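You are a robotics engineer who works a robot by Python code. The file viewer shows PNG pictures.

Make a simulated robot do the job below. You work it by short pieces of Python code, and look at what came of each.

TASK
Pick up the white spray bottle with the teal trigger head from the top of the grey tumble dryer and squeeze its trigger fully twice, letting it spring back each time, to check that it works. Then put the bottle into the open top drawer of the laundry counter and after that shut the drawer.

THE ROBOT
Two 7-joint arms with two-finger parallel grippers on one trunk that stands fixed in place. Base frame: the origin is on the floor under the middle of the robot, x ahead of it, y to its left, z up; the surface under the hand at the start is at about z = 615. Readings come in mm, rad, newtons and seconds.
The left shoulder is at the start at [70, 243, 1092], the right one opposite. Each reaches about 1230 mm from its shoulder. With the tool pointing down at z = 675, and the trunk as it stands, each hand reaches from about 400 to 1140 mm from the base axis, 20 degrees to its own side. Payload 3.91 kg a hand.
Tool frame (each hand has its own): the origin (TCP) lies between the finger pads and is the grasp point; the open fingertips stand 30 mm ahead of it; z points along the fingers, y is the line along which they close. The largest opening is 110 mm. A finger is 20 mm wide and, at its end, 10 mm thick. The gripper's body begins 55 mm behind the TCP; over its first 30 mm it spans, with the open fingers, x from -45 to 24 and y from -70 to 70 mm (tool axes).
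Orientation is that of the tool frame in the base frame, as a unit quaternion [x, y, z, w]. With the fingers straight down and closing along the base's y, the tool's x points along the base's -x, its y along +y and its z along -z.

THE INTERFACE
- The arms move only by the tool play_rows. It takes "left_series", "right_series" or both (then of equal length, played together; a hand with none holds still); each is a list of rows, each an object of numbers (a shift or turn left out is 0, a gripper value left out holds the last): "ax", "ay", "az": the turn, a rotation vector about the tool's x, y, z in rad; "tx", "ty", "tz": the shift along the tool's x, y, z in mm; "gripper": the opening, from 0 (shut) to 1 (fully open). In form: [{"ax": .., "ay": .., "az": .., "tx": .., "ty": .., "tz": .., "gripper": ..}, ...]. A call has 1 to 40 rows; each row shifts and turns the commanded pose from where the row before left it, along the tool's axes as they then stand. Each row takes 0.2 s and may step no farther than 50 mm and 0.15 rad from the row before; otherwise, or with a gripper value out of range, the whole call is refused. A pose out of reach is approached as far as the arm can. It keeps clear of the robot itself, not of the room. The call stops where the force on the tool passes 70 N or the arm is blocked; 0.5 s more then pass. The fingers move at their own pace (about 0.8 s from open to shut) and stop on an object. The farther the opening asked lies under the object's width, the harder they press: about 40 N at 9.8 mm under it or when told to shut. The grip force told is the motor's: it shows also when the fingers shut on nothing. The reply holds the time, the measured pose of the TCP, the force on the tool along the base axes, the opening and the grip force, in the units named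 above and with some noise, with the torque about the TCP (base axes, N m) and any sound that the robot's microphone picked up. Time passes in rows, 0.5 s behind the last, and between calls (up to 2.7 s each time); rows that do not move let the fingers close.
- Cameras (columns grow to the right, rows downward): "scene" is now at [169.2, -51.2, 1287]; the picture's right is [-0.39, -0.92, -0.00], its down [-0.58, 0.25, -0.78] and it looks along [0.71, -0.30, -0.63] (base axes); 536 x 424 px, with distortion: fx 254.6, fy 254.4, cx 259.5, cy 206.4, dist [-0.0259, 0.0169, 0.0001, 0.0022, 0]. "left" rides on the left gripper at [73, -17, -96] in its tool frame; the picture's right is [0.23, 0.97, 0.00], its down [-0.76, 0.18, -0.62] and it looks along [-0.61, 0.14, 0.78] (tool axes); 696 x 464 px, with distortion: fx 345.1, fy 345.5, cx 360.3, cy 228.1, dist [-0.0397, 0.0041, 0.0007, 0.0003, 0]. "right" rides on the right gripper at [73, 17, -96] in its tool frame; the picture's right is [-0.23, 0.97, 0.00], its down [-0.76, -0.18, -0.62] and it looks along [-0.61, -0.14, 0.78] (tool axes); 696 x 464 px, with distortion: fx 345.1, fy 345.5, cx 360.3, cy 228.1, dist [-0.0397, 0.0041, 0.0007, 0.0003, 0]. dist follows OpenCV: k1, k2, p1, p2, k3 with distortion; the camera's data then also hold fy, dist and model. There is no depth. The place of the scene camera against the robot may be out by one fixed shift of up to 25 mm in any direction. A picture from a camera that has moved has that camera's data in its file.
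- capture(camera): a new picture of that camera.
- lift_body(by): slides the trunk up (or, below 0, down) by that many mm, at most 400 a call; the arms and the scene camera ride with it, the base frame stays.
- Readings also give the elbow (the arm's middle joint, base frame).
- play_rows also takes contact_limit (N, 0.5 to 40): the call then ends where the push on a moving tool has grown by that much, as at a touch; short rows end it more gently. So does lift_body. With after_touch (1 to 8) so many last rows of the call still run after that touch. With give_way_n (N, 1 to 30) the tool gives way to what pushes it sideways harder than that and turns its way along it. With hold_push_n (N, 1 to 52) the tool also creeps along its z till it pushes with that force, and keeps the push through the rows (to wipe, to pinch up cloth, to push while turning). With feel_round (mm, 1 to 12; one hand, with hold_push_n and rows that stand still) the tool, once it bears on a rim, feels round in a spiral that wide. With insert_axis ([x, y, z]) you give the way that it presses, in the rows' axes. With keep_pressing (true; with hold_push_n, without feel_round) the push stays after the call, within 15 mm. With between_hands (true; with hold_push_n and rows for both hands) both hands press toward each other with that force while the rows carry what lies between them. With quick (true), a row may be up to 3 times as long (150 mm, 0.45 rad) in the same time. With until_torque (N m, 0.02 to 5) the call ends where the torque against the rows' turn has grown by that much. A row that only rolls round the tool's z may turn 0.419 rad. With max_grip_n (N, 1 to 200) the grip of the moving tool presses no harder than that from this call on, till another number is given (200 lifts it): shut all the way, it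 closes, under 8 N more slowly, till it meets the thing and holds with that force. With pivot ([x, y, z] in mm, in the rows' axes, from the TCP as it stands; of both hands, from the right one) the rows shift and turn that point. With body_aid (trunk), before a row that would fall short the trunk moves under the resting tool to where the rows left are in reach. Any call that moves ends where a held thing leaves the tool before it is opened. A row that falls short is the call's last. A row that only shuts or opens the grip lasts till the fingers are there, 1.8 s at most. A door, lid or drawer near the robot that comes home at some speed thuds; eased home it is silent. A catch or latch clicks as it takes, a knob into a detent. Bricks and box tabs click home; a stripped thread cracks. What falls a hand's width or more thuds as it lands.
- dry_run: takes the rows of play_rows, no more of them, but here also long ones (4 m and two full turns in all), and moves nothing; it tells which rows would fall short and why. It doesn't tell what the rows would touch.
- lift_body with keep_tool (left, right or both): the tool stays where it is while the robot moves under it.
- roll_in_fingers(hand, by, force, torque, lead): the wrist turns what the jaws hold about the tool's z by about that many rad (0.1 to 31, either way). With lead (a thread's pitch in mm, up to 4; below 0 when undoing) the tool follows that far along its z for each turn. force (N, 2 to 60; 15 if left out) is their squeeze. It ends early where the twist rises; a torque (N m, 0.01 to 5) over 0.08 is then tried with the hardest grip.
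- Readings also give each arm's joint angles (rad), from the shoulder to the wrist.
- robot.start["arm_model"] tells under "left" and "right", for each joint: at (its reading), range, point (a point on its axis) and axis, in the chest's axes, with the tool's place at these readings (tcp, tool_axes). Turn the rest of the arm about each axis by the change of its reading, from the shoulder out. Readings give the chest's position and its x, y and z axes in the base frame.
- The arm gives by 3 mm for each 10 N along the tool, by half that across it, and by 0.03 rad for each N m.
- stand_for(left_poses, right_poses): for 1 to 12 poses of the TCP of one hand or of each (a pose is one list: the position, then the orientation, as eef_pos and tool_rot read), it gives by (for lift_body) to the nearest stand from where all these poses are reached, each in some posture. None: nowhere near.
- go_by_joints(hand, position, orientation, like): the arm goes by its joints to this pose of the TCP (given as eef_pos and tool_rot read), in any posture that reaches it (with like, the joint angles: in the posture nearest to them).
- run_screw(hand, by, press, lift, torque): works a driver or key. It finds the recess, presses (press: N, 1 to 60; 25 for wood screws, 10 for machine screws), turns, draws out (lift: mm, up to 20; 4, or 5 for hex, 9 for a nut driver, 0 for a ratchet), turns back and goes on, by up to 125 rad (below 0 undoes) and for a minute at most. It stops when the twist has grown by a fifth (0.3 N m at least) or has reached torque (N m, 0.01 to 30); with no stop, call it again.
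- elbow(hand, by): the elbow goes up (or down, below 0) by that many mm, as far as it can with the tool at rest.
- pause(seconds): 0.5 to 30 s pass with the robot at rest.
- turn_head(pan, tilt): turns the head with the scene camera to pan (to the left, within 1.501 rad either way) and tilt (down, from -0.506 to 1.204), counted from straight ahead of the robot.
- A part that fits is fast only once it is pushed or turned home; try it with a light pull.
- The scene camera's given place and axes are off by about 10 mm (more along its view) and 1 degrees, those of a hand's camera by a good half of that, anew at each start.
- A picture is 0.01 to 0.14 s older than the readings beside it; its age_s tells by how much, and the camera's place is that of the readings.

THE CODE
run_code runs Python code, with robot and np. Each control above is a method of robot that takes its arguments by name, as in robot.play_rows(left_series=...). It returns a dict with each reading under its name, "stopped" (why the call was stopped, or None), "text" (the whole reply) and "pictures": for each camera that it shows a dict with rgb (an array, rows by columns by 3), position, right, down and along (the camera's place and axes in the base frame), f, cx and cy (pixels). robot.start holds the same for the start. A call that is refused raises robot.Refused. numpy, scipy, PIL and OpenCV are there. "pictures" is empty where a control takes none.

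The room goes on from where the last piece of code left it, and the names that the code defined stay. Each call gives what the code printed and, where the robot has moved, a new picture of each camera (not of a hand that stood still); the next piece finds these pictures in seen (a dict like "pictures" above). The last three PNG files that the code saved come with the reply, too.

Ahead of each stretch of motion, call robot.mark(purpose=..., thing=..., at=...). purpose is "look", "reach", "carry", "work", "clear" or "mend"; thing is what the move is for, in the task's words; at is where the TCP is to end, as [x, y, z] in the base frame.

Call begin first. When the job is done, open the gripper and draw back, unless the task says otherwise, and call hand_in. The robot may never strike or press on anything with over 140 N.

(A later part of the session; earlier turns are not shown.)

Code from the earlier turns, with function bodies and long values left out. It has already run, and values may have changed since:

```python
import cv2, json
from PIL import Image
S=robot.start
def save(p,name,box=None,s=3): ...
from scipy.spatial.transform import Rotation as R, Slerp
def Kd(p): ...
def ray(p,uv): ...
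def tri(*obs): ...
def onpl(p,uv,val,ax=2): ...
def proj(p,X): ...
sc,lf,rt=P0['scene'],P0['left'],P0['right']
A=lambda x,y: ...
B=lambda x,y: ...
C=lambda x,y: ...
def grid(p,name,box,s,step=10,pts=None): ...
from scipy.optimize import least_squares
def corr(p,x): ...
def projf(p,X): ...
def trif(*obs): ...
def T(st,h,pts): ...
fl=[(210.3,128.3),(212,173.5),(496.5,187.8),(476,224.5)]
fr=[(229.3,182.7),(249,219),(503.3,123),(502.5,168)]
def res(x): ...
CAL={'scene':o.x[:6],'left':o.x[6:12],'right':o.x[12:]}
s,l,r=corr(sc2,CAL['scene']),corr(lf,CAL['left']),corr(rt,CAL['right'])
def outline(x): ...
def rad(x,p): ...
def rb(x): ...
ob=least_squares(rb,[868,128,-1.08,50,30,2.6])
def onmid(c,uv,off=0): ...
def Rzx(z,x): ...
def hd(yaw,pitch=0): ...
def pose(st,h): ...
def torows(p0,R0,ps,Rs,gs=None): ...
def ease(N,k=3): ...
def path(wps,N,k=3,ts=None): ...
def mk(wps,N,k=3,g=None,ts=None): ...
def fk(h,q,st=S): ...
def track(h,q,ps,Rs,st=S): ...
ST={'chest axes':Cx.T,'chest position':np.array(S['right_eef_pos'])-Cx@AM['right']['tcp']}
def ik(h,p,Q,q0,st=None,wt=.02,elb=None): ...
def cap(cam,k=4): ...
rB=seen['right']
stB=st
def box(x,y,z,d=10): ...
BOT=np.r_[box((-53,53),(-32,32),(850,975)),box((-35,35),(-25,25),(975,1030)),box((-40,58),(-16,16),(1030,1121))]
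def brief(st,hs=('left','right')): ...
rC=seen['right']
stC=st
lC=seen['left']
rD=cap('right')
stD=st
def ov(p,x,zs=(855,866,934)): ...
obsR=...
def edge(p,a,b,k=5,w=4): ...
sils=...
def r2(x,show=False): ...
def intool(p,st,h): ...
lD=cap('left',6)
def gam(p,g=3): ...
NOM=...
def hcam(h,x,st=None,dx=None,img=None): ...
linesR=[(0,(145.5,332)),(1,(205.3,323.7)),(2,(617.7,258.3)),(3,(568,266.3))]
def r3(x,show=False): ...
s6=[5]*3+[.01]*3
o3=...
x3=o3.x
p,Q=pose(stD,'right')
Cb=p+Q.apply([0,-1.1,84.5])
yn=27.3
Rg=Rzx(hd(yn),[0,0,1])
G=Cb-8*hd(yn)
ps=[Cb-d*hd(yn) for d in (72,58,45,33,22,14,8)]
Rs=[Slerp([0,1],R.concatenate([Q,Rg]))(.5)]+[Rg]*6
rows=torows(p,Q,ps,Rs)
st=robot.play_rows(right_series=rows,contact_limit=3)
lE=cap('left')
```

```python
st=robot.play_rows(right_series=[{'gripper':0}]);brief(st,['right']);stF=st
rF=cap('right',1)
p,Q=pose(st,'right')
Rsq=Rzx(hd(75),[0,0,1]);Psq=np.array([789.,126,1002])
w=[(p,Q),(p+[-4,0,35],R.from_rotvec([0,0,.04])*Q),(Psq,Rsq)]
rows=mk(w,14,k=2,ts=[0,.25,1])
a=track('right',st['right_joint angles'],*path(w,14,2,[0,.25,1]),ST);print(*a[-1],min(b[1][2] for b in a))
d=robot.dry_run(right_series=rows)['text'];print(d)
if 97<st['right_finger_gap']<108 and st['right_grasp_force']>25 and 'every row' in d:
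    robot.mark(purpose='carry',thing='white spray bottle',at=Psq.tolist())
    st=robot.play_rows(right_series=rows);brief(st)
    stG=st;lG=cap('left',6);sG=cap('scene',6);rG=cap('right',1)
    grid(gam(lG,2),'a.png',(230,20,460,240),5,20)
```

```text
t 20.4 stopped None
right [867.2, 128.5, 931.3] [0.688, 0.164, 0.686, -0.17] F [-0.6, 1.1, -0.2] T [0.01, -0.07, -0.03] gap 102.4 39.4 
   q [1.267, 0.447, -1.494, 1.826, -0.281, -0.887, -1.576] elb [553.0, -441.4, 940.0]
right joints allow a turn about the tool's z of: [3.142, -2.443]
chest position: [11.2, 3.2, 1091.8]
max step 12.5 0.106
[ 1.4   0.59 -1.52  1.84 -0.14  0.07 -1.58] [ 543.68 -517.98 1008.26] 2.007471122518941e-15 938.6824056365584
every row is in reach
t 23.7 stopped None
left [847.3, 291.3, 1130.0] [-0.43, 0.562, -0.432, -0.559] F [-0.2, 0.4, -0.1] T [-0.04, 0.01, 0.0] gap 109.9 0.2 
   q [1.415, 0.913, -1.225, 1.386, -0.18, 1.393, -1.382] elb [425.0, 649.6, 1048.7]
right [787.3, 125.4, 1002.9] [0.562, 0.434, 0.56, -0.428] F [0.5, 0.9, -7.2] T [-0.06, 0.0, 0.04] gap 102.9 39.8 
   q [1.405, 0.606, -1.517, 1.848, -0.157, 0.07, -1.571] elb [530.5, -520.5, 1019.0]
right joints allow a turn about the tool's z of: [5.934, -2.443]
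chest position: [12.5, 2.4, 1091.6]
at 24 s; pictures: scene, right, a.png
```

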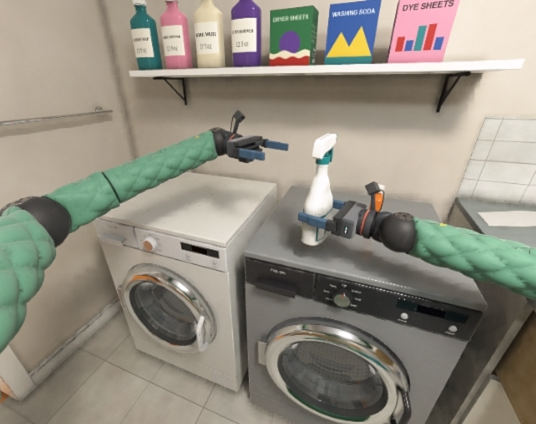

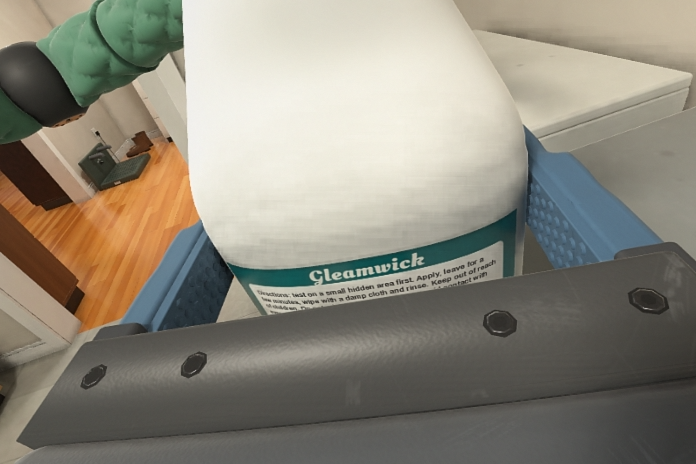

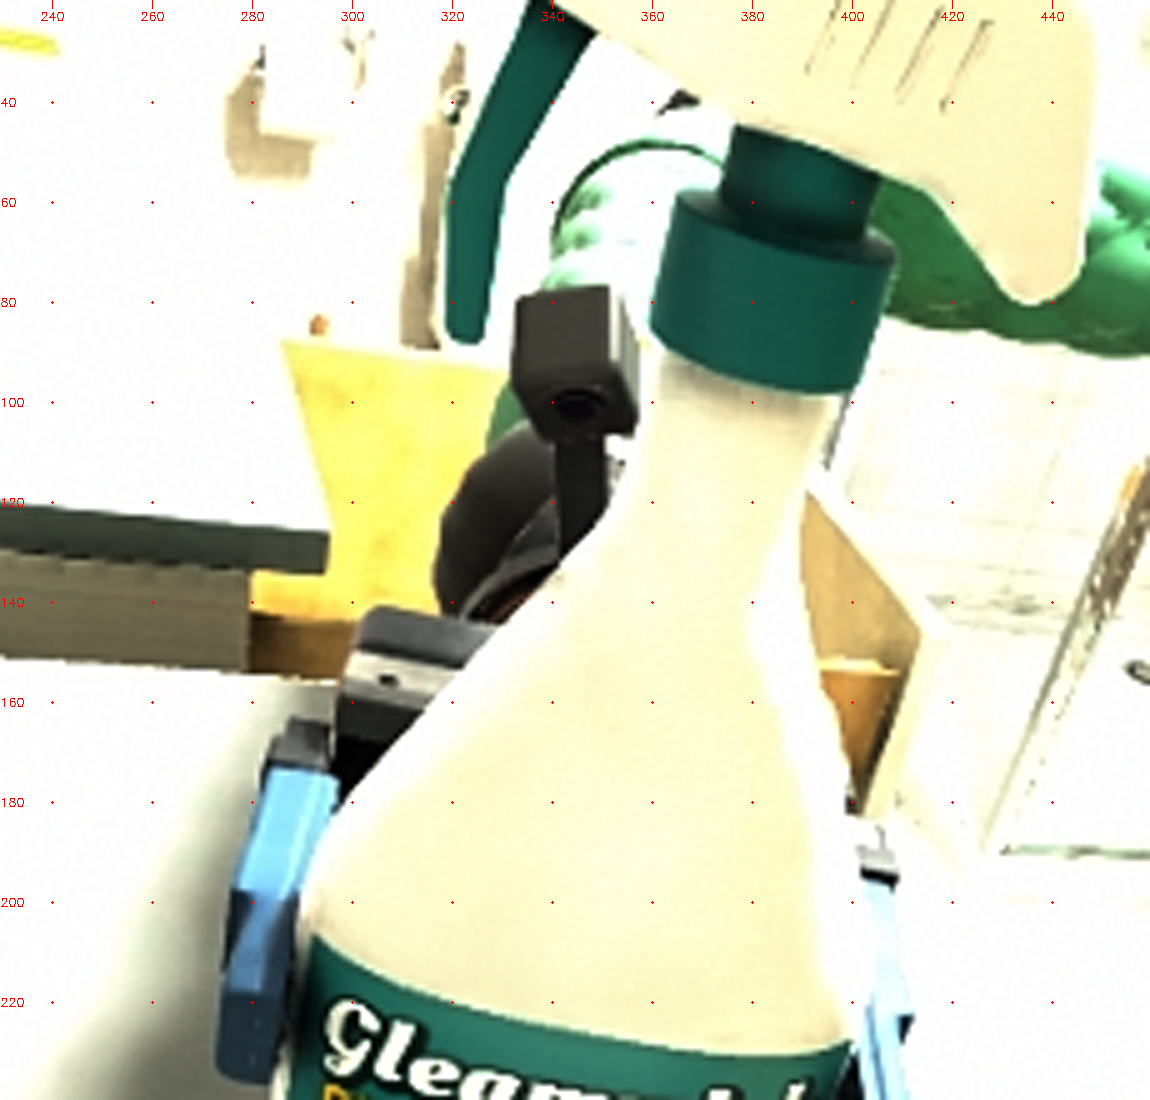

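```python
xl=x3[6:12];xr=x3[:6]
# left mount from its own finger edges
linesL=[(0,(150,202.5)),(1,(150,270.5)),(2,(551.3,279.5)),(3,(499.5,279.5))]
def r4(x):
    F=np.array([[x[7],-55,x[6]],[-x[7],-55,x[6]],[x[7],55,x[6]],[-x[7],55,x[6]]]);c0=hcam('left',x[:6])
    e=[x[:3]/4,x[3:6]/.008,[(x[6]-29)/1.5,(x[7]-10)/.5],(projf(c0,F)-fl).ravel()/.6]
    for i,uv in linesL:
        o_,v=ray(c0,uv);nn=np.cross(v,[0,0,1]);e.append([(F[i]-o_)@nn/np.linalg.norm(nn)/.3])
    return np.concatenate(e)
o4=least_squares(r4,np.r_[xl,29,10],x_scale=s6+[2,1]);print(o4.x[:3],o4.x[3:6]*1000,o4.x[6:],o4.cost)
cL=hcam('left',o4.x[:6])
PL,QL=pose(stG,'left');mid=QL.inv().apply(T(stG,'right',[130,0,8])-PL);print('collar predicted',mid)
feat={'tip front':((318.5,87),-6),'tip rear':((326.5,87),-6),'knee front':((319.5,57),-6),'knee rear':((331,56),-6),'top front':((335,21),-6),'top rear':((348,27),-6),
'collar L top':((365,60),0),'collar R top':((408.5,70),0),'collar L bot':((359,84),0),'collar R bot':((401,95),0),'beak tip':((435,80),-13),'beak rear':((446,72),-13),'rear up':((449,35),-13),'beak root':((415.5,58),-13),'neck L':((357,108),0),'neck R':((391,114),0)}
for k,(uv,off) in feat.items():print(k,onpl(cL,uv,mid[2]+off))
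grid(gam(lG,3),'a.png',(290,0,480,130),6,20)
grid(sG,'b.png',(230,110,400,260),7,20)
```

```text
[ 0.88 -0.18  9.06] [-2.77  7.4   2.58] [27.99  9.49] 5.406969531782829
collar predicted [  3.19  16.01 166.78]
tip front [ -9.4 -25.4 160.8]
tip rear [ -8.2 -19.9 160.8]
knee front [ 10.1 -27.9 160.8]
knee rear [ 12.4 -20.5 160.8]
top front [ 33.2 -21.8 160.8]
top rear [ 31.8 -13.1 160.8]
collar L top [ 13.8   2.6 166.8]
collar R top [ 14.5  33.7 166.8]
collar L bot [ -2.7   2.2 166.8]
collar R bot [ -3.3  33.7 166.8]
beak tip [ 15.2  50.6 153.8]
beak rear [ 21.8  55.9 153.8]
rear up [ 43.1  49.5 153.8]
beak root [ 25.3  33.3 153.8]
neck L [-19.9   4.7 166.8]
neck R [-18.6  30.6 166.8]
at 24 s; pictures: a.png, b.png
```

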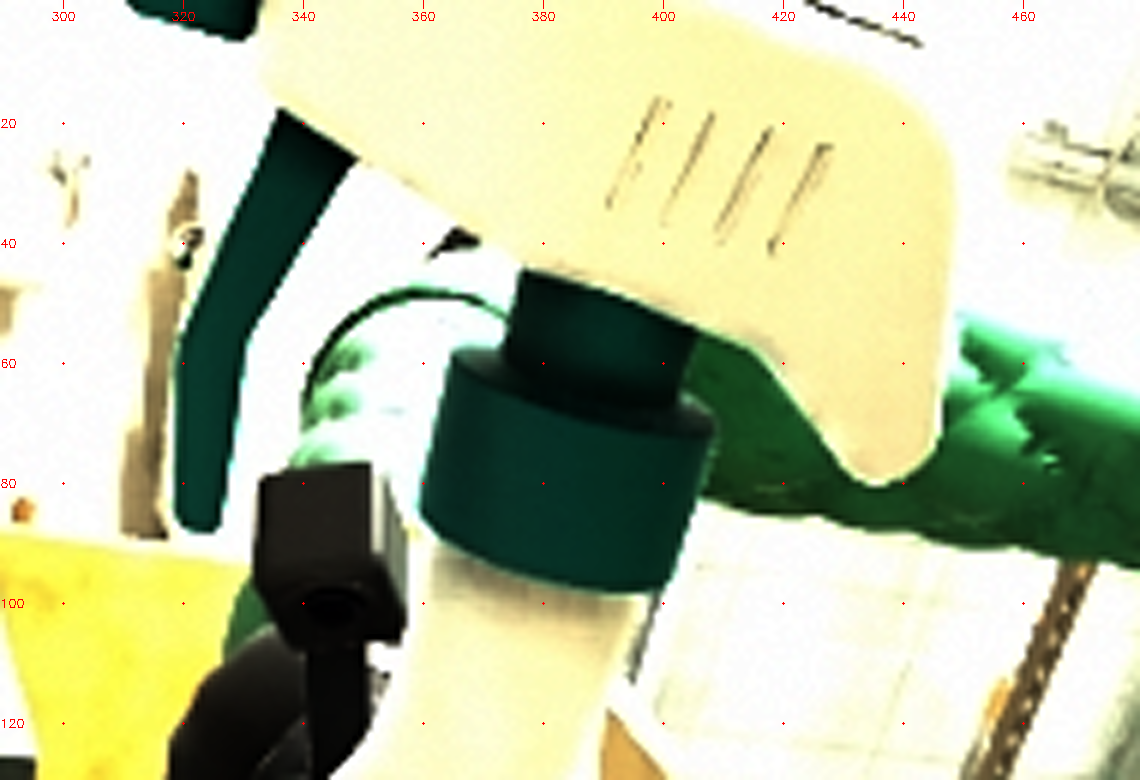

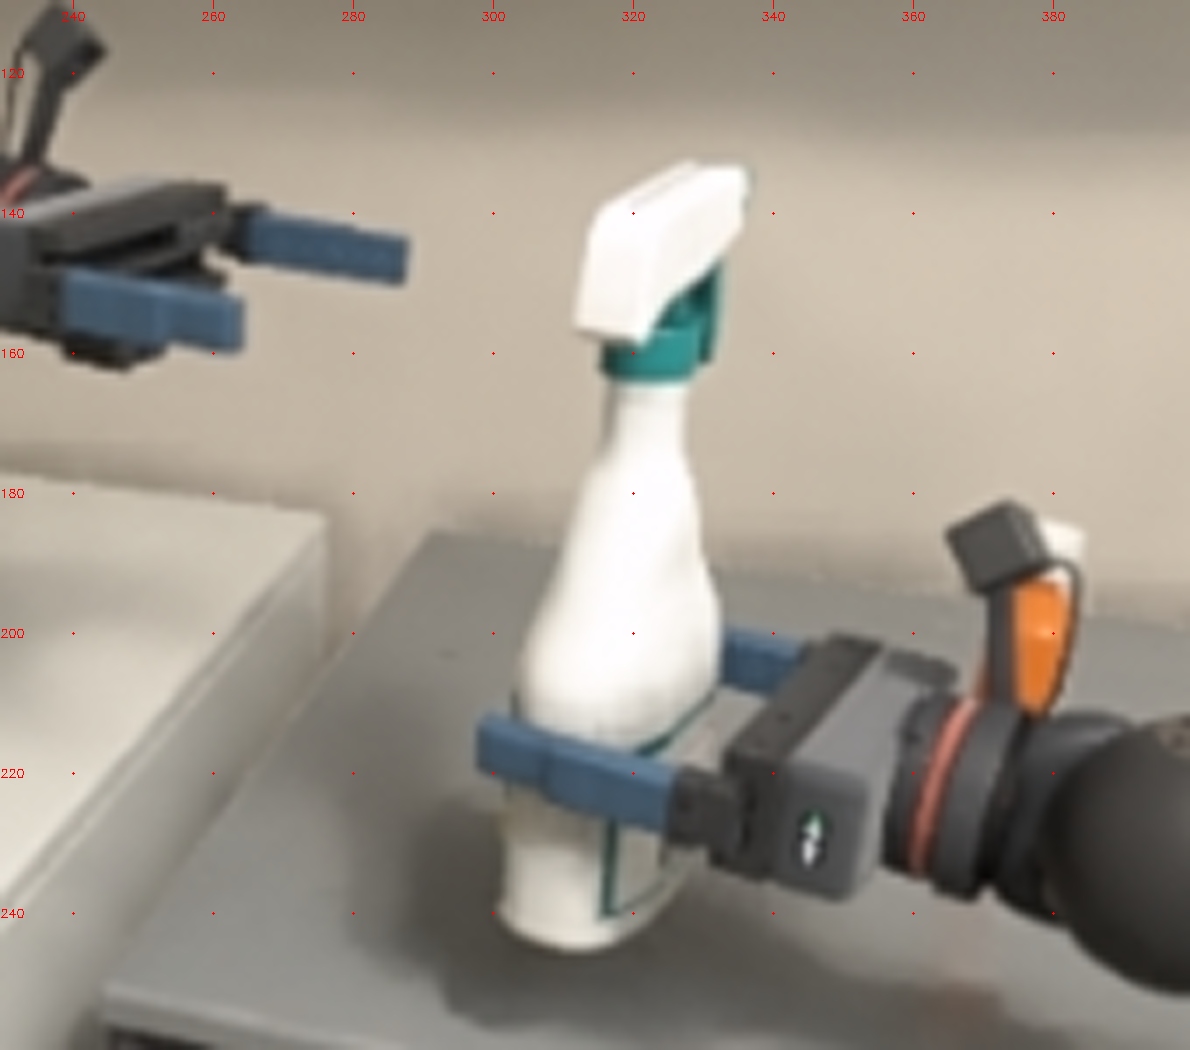

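```python
tgt=PL+QL.apply([-7,3.3,mid[2]-8])
w=[(PL,QL),(PL+QL.apply([-7,3.3,90]),QL),(tgt,QL)]
rows=mk(w,10,k=3)
for i,r_ in enumerate(rows): r_['gripper']=max(76,110-8.5*(i+1))/110
print(robot.dry_run(left_series=rows)['text'])
robot.mark(purpose='reach',thing='trigger of the spray bottle',at=tgt.tolist())
st=robot.play_rows(left_series=rows);brief(st)
stH=st;lH=cap('left',4);sH=cap('scene',4)
grid(gam(lH,2),'a.png',(230,20,520,290),4,20)
grid(sH,'b.png',(260,110,400,230),8,20)
```

```text
max step 22.7 0.0
every row is in reach
t 26.2 stopped None
left [802.8, 137.9, 1125.0] [-0.429, 0.561, -0.432, -0.561] F [-0.5, 0.3, -0.2] T [-0.02, -0.01, 0.01] gap 75.7 0.0 
   q [1.396, 0.84, -1.236, 1.609, -0.22, 1.107, -1.351] elb [451.5, 622.7, 1035.7]
right [786.7, 126.4, 1000.9] [0.562, 0.434, 0.559, -0.427] F [-0.9, -0.7, -7.2] T [-0.06, 0.01, 0.0] gap 102.6 40.0 
   q [1.407, 0.604, -1.517, 1.848, -0.157, 0.07, -1.569] elb [528.9, -519.3, 1018.5]
left joints allow a turn about the tool's z of: [2.269, -5.061]
chest position: [12.4, 0.7, 1090.7]
at 26 s; pictures: scene, left, a.png, b.png
```

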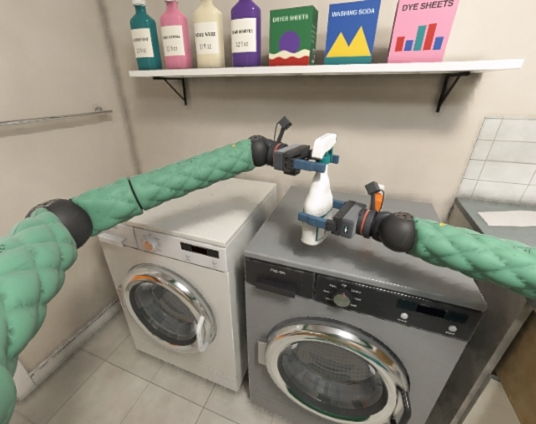

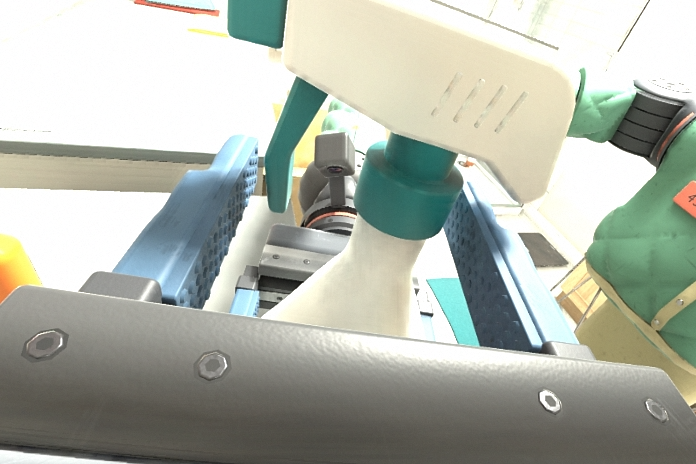

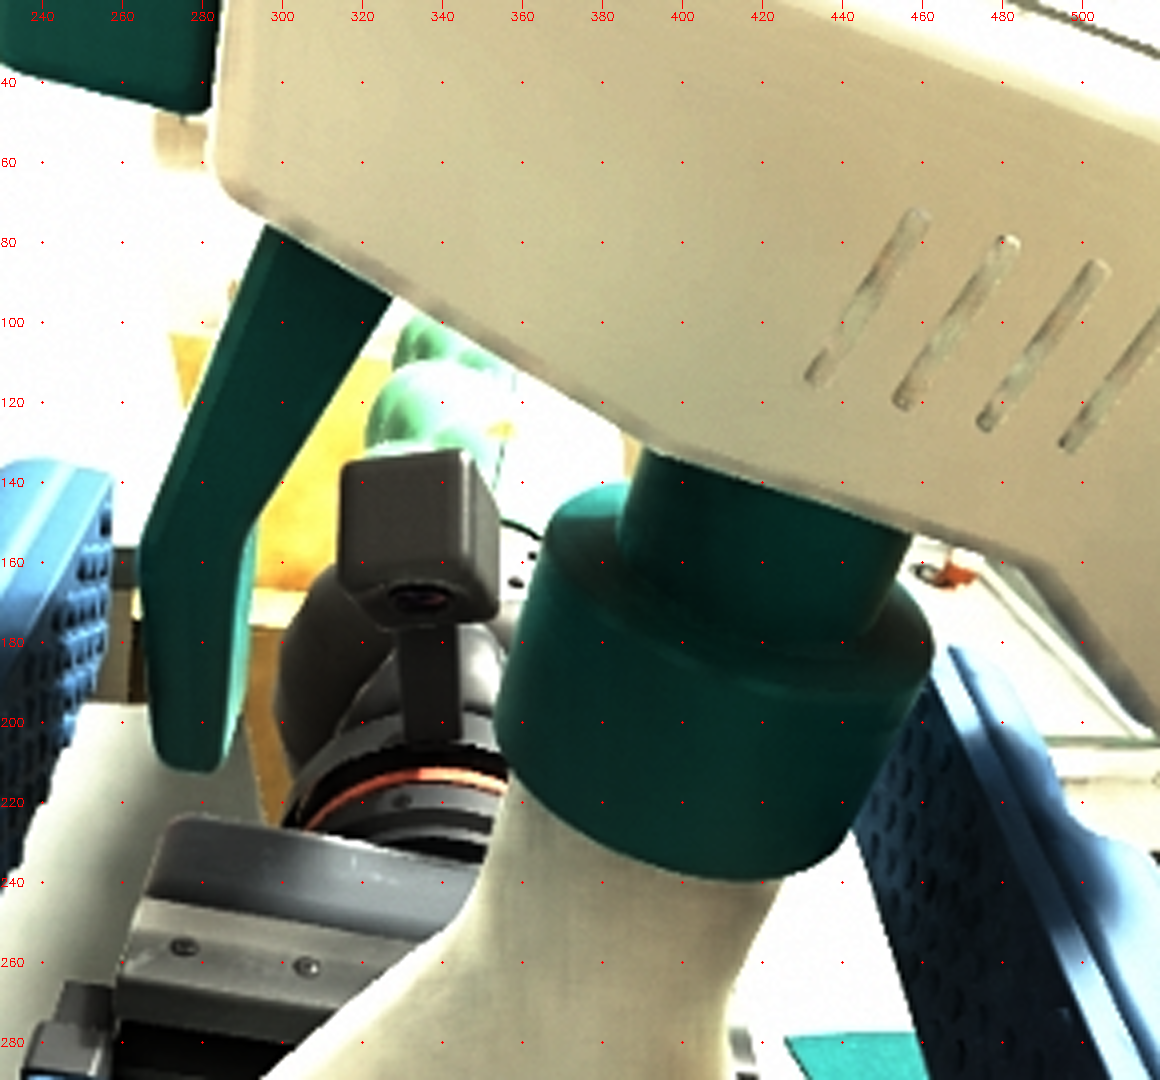

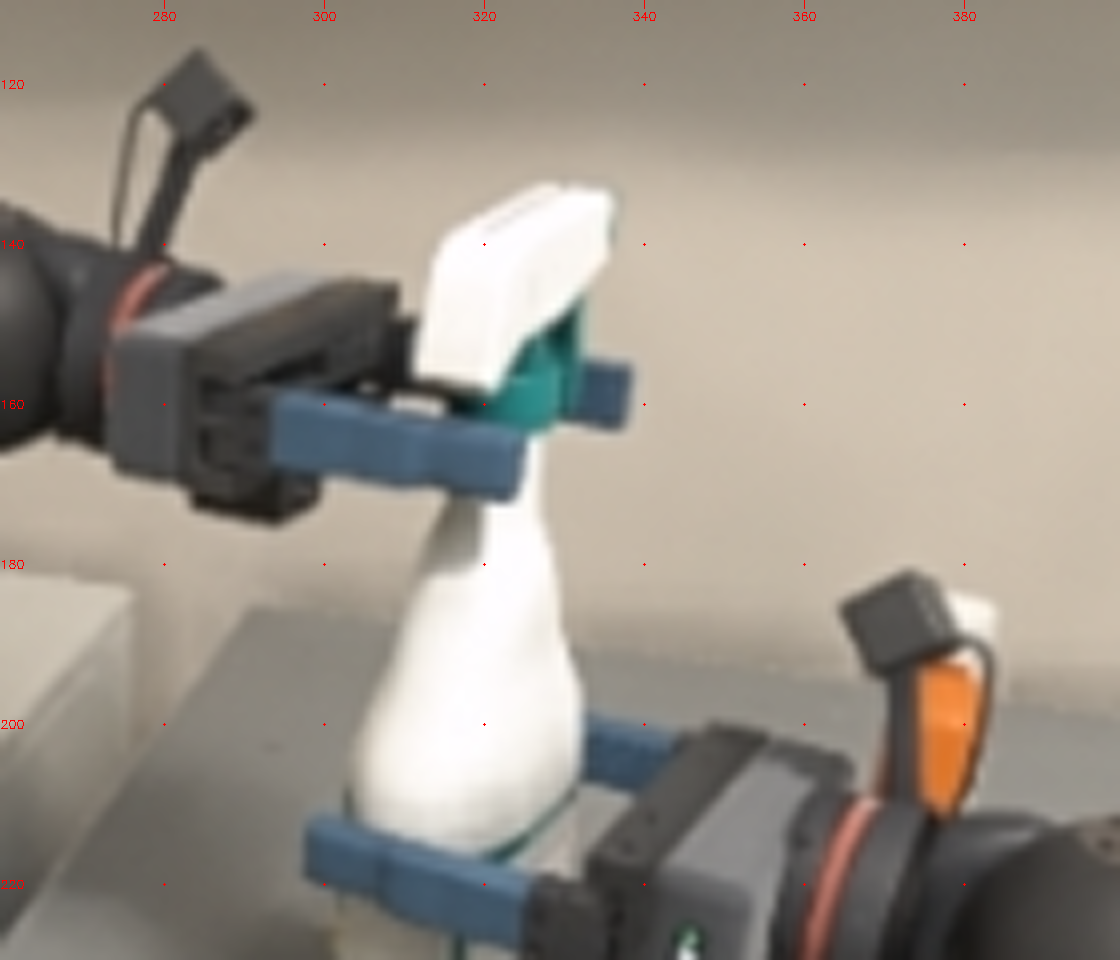

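```python
for zz in (5,8,11):
  print(zz,{k:onpl(cL,uv,zz+off)[:2].tolist() for k,(uv,off) in {'tipF':((269,209),-6),'tipR':((285,210),-6),'knee':((268,165),-6),'topF':((301,79),-6),'cLt':((366,153),0),'cRt':((463,182),0),'cLb':((353.5,195),0),'cRb':((443,225),0),'beak':((528,203),-13)}.items()})
```

```text
5 {'tipF': [0.9, -28.1], 'tipR': [1.7, -23.2], 'knee': [16.3, -29.5], 'topF': [41.7, -23.3], 'cLt': [23.2, -2.5], 'cRt': [20.5, 29.7], 'cLb': [8.0, -2.8], 'cRb': [2.9, 30.0], 'beak': [25.0, 44.5]}
8 {'tipF': [-1.4, -28.6], 'tipR': [-0.6, -23.5], 'knee': [14.5, -29.9], 'topF': [40.8, -23.6], 'cLt': [21.8, -2.0], 'cRt': [19.0, 31.1], 'cLb': [6.1, -2.4], 'cRb': [0.8, 31.4], 'beak': [23.4, 46.7]}
11 {'tipF': [-3.7, -29.0], 'tipR': [-2.9, -23.8], 'knee': [12.8, -30.4], 'topF': [39.9, -23.9], 'cLt': [20.4, -1.6], 'cRt': [17.5, 32.6], 'cLb': [4.1, -2.0], 'cRb': [-1.2, 32.9], 'beak': [21.8, 49.0]}
at 26 s; pictures: none, as the robot has not moved
```

```python
p,Q=pose(st,'left')
robot.mark(purpose='work',thing='trigger of the spray bottle',at=(p+Q.apply([0,7.5,0])).tolist())
sq=[{'ty':1,'gripper':62/110},{'ty':2.5,'gripper':51/110},{'ty':3,'gripper':40/110},{'ty':1,'gripper':25/110},{},{}]
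st=robot.play_rows(left_series=sq);brief(st)
stI=st;lI=cap('left',2)
grid(gam(lI,2),'a.png',(230,20,520,290),4,20)
```

```text
t 27.4 stopped None
left [797.8, 139.3, 1122.8] [0.432, -0.56, 0.427, 0.564] F [-0.3, -0.7, -0.1] T [0.0, 0.3, 0.02] gap 49.6 39.6 
   q [1.398, 0.852, -1.248, 1.625, -0.211, 1.103, -1.347] elb [447.5, 625.7, 1038.6]
right [786.8, 126.6, 1001.4] [0.56, 0.435, 0.561, -0.427] F [0.4, 0.1, -5.2] T [-0.06, -0.19, 0.01] gap 102.6 40.1 
   q [1.403, 0.604, -1.513, 1.847, -0.161, 0.072, -1.574] elb [528.7, -519.0, 1016.5]
left joints allow a turn about the tool's z of: [2.269, -5.061]
chest position: [12.6, 1.6, 1092.4]
heard: click
at 27 s; pictures: scene, right, left, a.png
```

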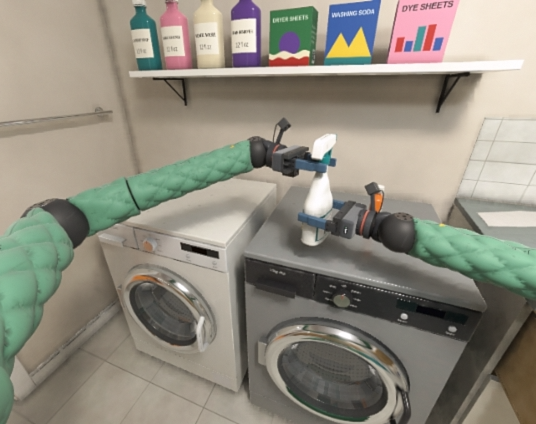

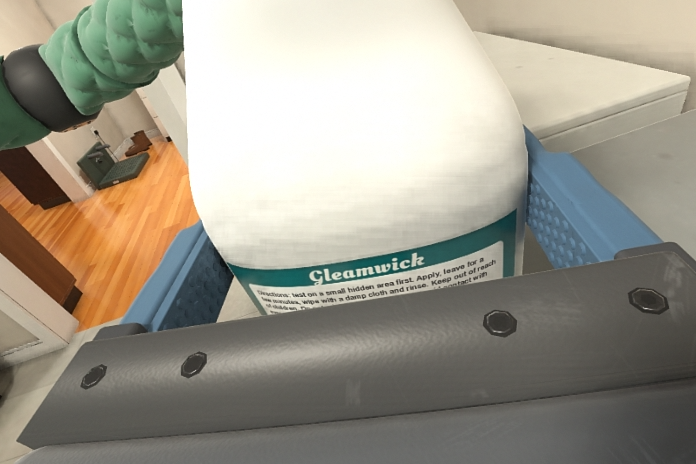

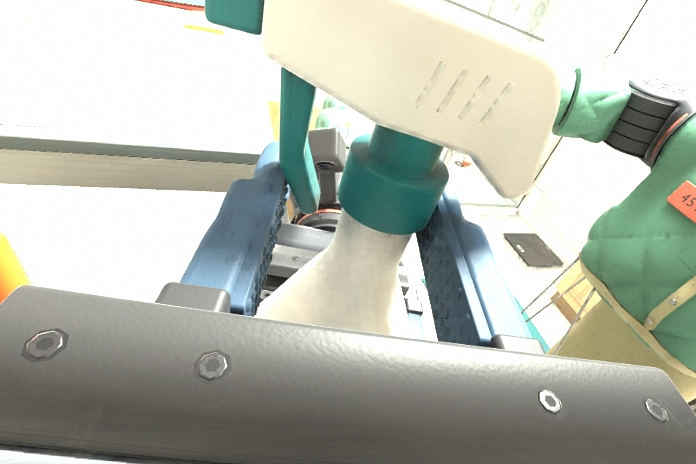

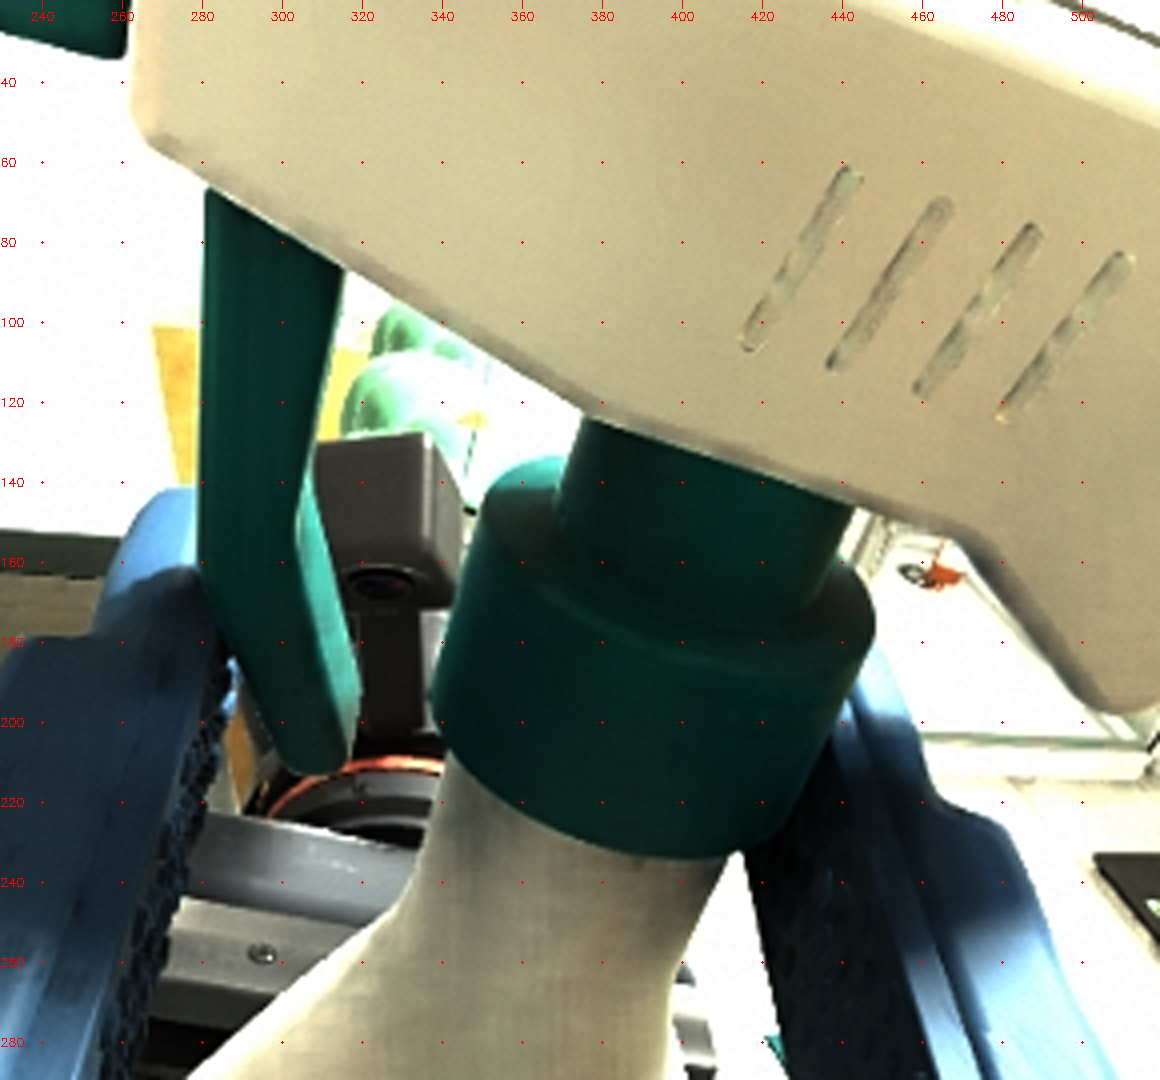

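```python
def trig(p):
    im=p['rgb'].astype(int);m=((im[...,1]-im[...,0]>35)&(im[...,1]>=im[...,2]-6)).astype(np.uint8);m[:95]=0;m[225:]=0;m[:,:258]=0;m[:,334:]=0
    k,lab,ss,_=cv2.connectedComponentsWithStats(m);ys,xs=np.nonzero(lab==1+ss[1:,4].argmax())
    a=onpl(cL,(xs[ys==105].mean(),105),4);b=onpl(cL,(xs[ys==ys.max()-6].mean(),ys.max()-6),4)
    return round(float(np.degrees(np.arctan2(b[1]-a[1],a[0]-b[0]))),1)
robot.mark(purpose='work',thing='trigger of the spray bottle',at=(p+Q.apply([0,1,0])).tolist())
rel=[{'ty':-1,'gripper':50/110},{'ty':-3.5,'gripper':62/110},{'ty':-2,'gripper':72/110},{}]
st=robot.play_rows(left_series=rel);brief(st)
lJ=cap('left',2);print('trigger angle rest, squeezed, now',trig(lH),trig(lI),trig(lJ))
```

```text
t 28.3 stopped None
left [802.9, 138.7, 1124.1] [0.43, -0.562, 0.429, 0.562] F [-0.1, -0.9, 0.0] T [0.01, 0.0, -0.01] gap 72.0 0.1 
   q [1.4, 0.841, -1.244, 1.609, -0.215, 1.11, -1.353] elb [453.2, 623.8, 1038.6]
right [786.8, 126.4, 1000.7] [0.562, 0.433, 0.56, -0.429] F [1.4, 0.3, -7.4] T [-0.05, 0.03, -0.03] gap 102.6 39.5 
   q [1.403, 0.604, -1.517, 1.847, -0.157, 0.07, -1.571] elb [529.6, -518.9, 1020.3]
left joints allow a turn about the tool's z of: [2.269, -5.061]
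chest position: [12.6, 1.5, 1092.4]
trigger angle rest, squeezed, now -6.8 14.1 -5.1
at 28 s; pictures: scene, right, left
```

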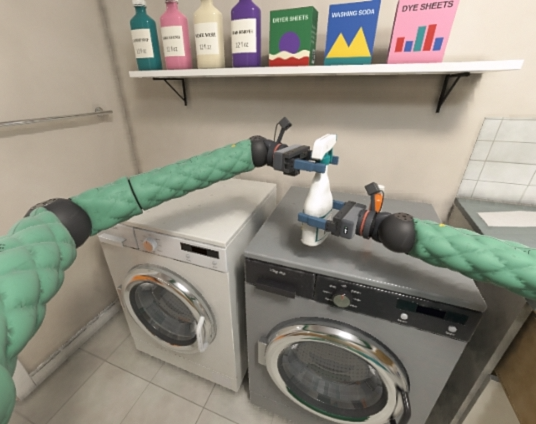

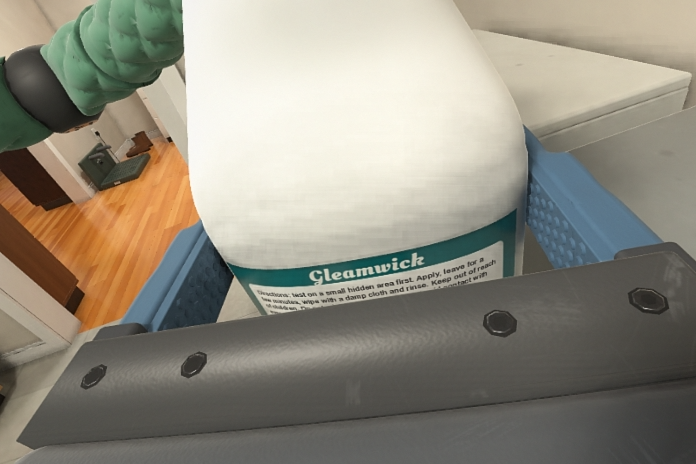

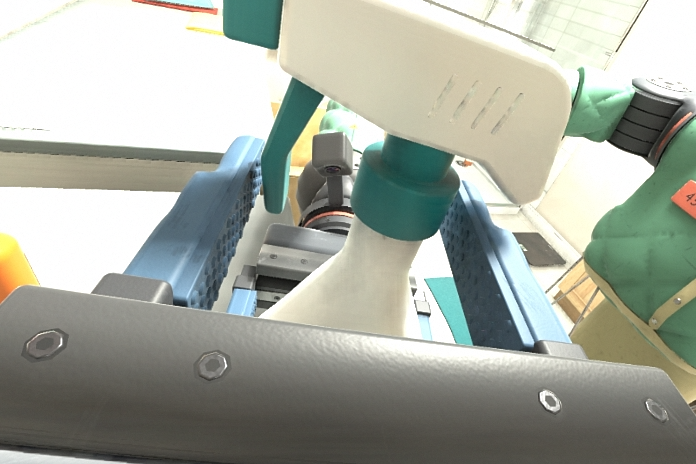

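```python
robot.mark(purpose='work',thing='trigger of the spray bottle',at=(p+Q.apply([0,7.5,0])).tolist())
st=robot.play_rows(left_series=[{'gripper':62/110},{'ty':3,'gripper':51/110},{'ty':3.5,'gripper':44/110}]);brief(st,['left'])
lK=cap('left',2)
st=robot.play_rows(left_series=[{'gripper':25/110}]);brief(st,['left'])
lL=cap('left',2);print('angle part force, full force',trig(lK),trig(lL))
Image.fromarray(cv2.resize(np.hstack([x['rgb'][40:260,240:400] for x in (lH,lI,lJ,lK,lL)]),None,fx=2,fy=2)).save('a.png')
```

```text
t 29.6 stopped None
left [797.8, 138.8, 1124.0] [0.43, -0.561, 0.429, 0.562] F [0.7, -0.4, 0.1] T [0.05, 0.2, -0.01] gap 50.6 23.6 
   q [1.395, 0.852, -1.241, 1.627, -0.216, 1.1, -1.351] elb [448.4, 624.3, 1037.4]
left joints allow a turn about the tool's z of: [2.269, -5.061]
chest position: [12.6, 1.6, 1092.4]
heard: click
t 30.3 stopped None
left [797.5, 138.8, 1123.9] [0.432, -0.559, 0.429, 0.564] F [1.3, -0.7, 0.9] T [0.09, 0.25, 0.0] gap 50.0 38.2 
   q [1.395, 0.852, -1.241, 1.627, -0.213, 1.1, -1.346] elb [448.4, 624.3, 1037.4]
left joints allow a turn about the tool's z of: [2.269, -5.061]
chest position: [12.5, 1.6, 1092.4]
angle part force, full force 14.8 14.4
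at 30 s; pictures: scene, right, left, a.png
```

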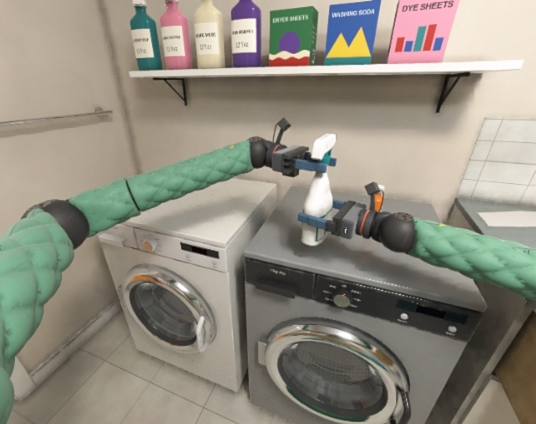

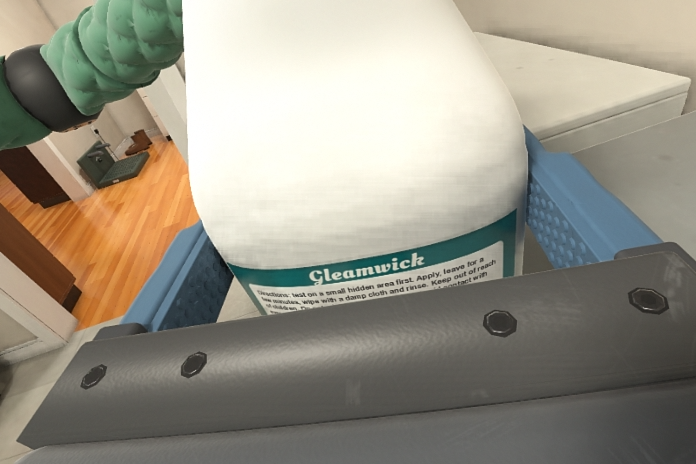

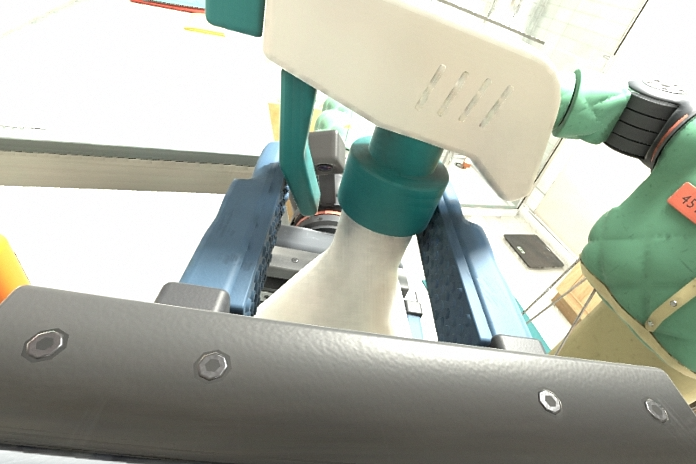

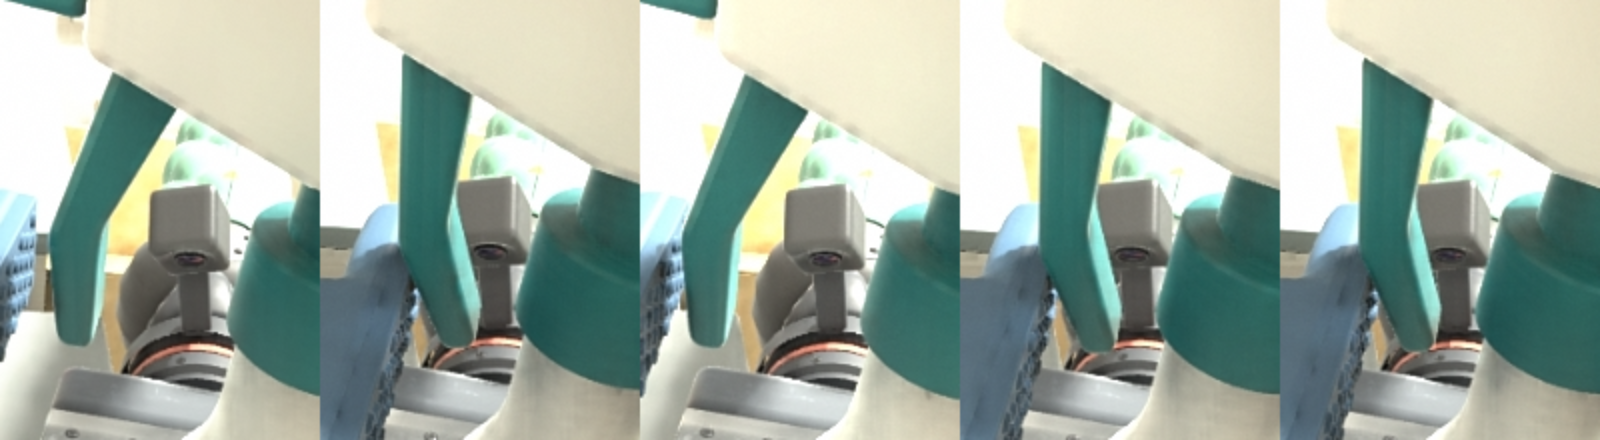

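```python
robot.mark(purpose='clear',thing='trigger of the spray bottle',at=(p+Q.apply([0,1,-130])).tolist())
rows=[{'ty':-1,'gripper':50/110},{'ty':-3.5,'gripper':62/110},{'ty':-2,'gripper':80/110},{'tz':-3},{'tz':-12},{'tz':-25},{'tz':-32,'gripper':.85},{'tz':-30,'gripper':1},{'tz':-20},{'tz':-8}]
st=robot.play_rows(left_series=rows);brief(st)
lM=cap('left',2)
robot.mark(purpose='look',thing='open top drawer',at=[float(v) for v in st['right_eef_pos']])
st=robot.turn_head(pan=-0.65,tilt=0.68)
grid(gam(lM,2),'a.png',(230,0,480,160),4,20)
print('counter corner',tri((hcam('right',xr,S),(640.3,131)),(hcam('left',o4.x[:6],stG),(295,126)),(s,(278.8,169.8))))
pr=pose(st,'right')
def Rp_(yw,pit): return Rzx(hd(yw,pit),hd(yw,pit-90))
Pov=np.array([665,-625,900.])
w=[pr,([735,-130,1005],Rp_(86,12)),([680,-400,1005],Rp_(90,55)),([665,-590,975],Rp_(90,86)),(Pov,Rp_(90,90))]
N=28;rows=mk(w,N,4);Pp=path(w,N,4)
BT=np.c_[BOT[:,2]-931,BOT[:,0],BOT[:,1]+8]
for i,a in enumerate(track('right',st['right_joint angles'],*Pp,ST)):
    if i%2: print(Pp[0][i],*a[:2],(Pp[0][i]+Pp[1][i].apply(BT))[:,2].min().round())
print(*track('right',a[0],*path([w[-1],([665,-625,653],w[-1][1])],10),ST)[-1])
print(robot.dry_run(right_series=rows)['text'])
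```

```text
t 32.8 stopped None
left [835.1, 264.1, 1123.5] [-0.429, 0.562, -0.432, -0.56] F [0.1, 0.3, 0.3] T [0.0, -0.01, -0.01] gap 109.5 0.1 
   q [1.405, 0.915, -1.232, 1.449, -0.18, 1.333, -1.391] elb [425.4, 651.7, 1046.5]
right [787.5, 126.2, 1002.7] [0.562, 0.432, 0.559, -0.43] F [-0.3, -0.1, -7.3] T [-0.04, 0.0, -0.01] gap 102.6 39.6 
   q [1.403, 0.606, -1.513, 1.847, -0.155, 0.073, -1.569] elb [530.1, -518.9, 1016.5]
left joints allow a turn about the tool's z of: [2.269, -4.887]
chest position: [12.8, 2.2, 1090.7]
counter corner (array([ 762.8, -348.9,  875.7]), [1.0, 1.2, 2.0])
max step 38.2 0.117
[ 783.5   106.1  1003.05] [ 1.43  0.63 -1.54  1.86 -0.15  0.1  -1.56] [ 535.16 -535.7  1022.19] 921.0
[ 773.93   59.68 1003.63] [ 1.47  0.71 -1.57  1.89 -0.15  0.18 -1.54] [ 511.44 -573.13 1038.82] 921.0
[ 760.29   -6.65 1004.35] [ 1.51  0.83 -1.61  1.92 -0.15  0.31 -1.53] [ 472.91 -620.79 1057.81] 920.0
[ 746.68  -72.98 1004.85] [ 1.56  0.94 -1.67  1.94 -0.17  0.45 -1.5 ] [ 431.36 -661.17 1079.11] 919.0
[ 733.07 -139.32 1005.  ] [ 1.66  1.03 -1.75  1.95 -0.24  0.59 -1.44] [ 388.61 -693.77 1105.08] 917.0
[ 718.14 -205.63 1005.  ] [ 1.78  1.12 -1.85  1.95 -0.37  0.73 -1.34] [ 345.44 -719.1  1131.05] 915.0
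[ 702.77 -271.93 1005.  ] [ 1.91  1.19 -1.94  1.95 -0.54  0.89 -1.23] [ 304.52 -737.94 1149.44] 915.0
[ 689.15 -338.28 1005.  ] [ 2.02  1.25 -2.    1.94 -0.73  1.06 -1.13] [ 270.05 -751.02 1159.06] 918.0
[ 679.47 -404.8  1004.98] [ 2.11  1.29 -2.04  1.92 -0.92  1.24 -1.07] [ 244.87 -759.2  1163.19] 926.0
[ 672.15 -478.58 1000.45] [ 2.17  1.33 -2.08  1.89 -1.11  1.41 -1.06] [ 223.08 -766.05 1160.62] 934.0
[ 666.6  -549.88  988.64] [ 2.2   1.37 -2.11  1.87 -1.29  1.53 -1.11] [ 204.3  -771.92 1152.13] 936.0
[ 665.   -598.14  968.04] [ 2.2   1.4  -2.13  1.84 -1.42  1.57 -1.16] [ 193.58 -775.31 1143.29] 924.0
[ 665.   -618.88  923.32] [ 2.16  1.41 -2.17  1.83 -1.48  1.52 -1.18] [ 189.7  -777.04 1133.39] 882.0
[ 665. -625.  900.] [ 2.13  1.41 -2.19  1.83 -1.51  1.49 -1.19] [ 189.97 -777.28 1129.72] 860.0
[ 1.81  1.29 -2.34  1.71 -1.59  1.02 -1.16] [ 259.22 -759.53 1103.17] 1.3346612877369547e-15
every row is in reach
at 34 s; pictures: scene, right, left, a.png
```

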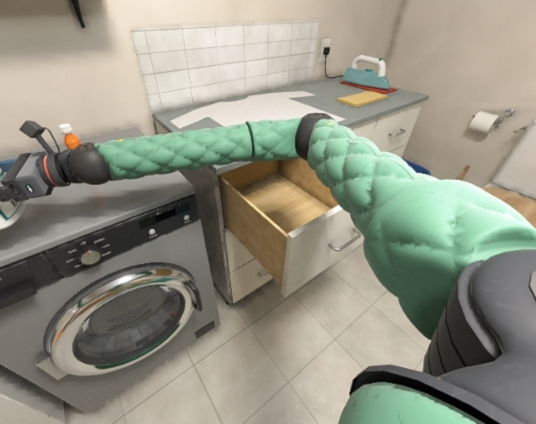

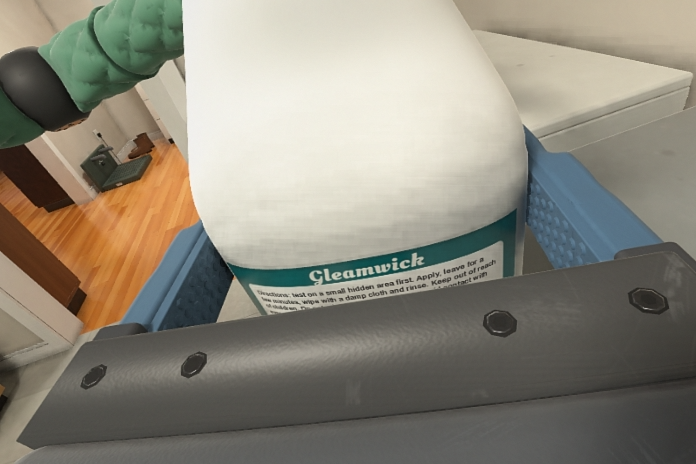

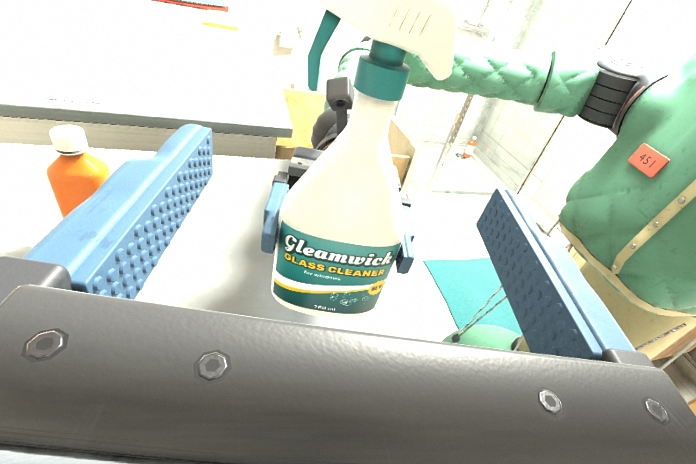

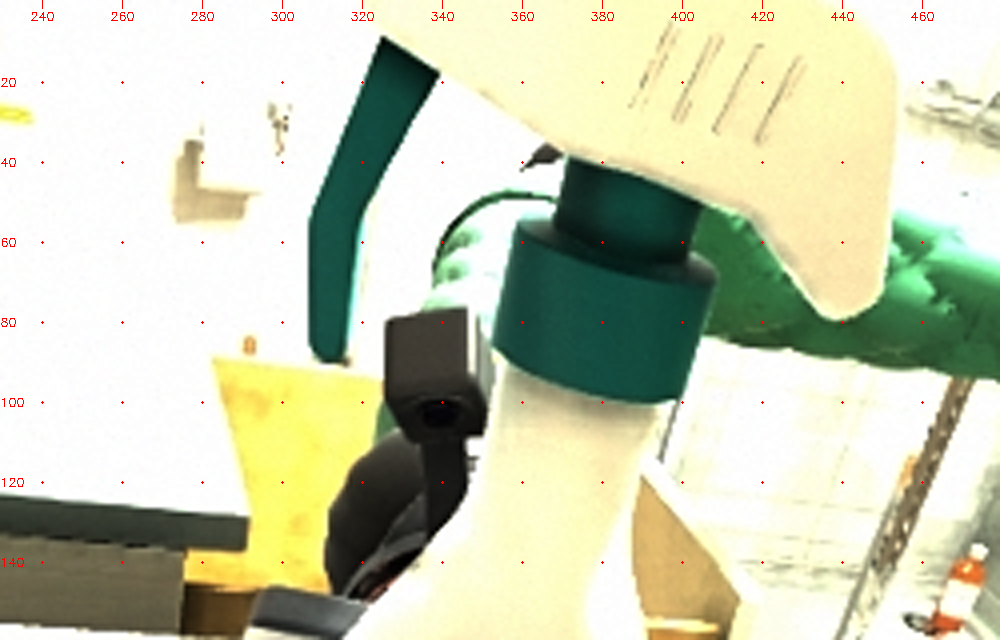

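```python
robot.mark(purpose='carry',thing='white spray bottle',at=[665,-625,653])
st=robot.play_rows(right_series=rows);brief(st,['right'])
stN=st;rN=cap('right',2);sN=cap('scene',3)
c=hcam('right',xr,st,img=rN)
pts=np.r_[box((449,449),(-764,-384),(615,615),20),box((449,900),(-764,-764),(615,615),20),box((449,900),(-764,-764),(815,815),20),box((763,763),(-900,-400),(877,877),20),box((449,449),(-778,-359),(853,853),20)]
pts=pts[(pts-c['position'])@c['along']>80]
grid(rN,'a.png',(0,0,696,464),2,50,np.clip(projf(c,pts),-50,1000))
save(sN,'b.png',(150,0,450,320),3.5)
```

```text
t 41.2 stopped None
right [664.0, -625.6, 898.1] [0.707, 0.708, 0.003, -0.001] F [-0.3, -0.2, -7.6] T [-0.03, -0.02, 0.05] gap 102.7 39.9 
   q [2.051, 1.422, -2.1, 1.819, -1.52, 1.487, -1.196] elb [178.7, -772.6, 1126.5]
right joints allow a turn about the tool's z of: [4.189, -1.745]
chest position: [9.8, -1.9, 1092.1]
at 41 s; pictures: scene, right, left, a.png, b.png
```

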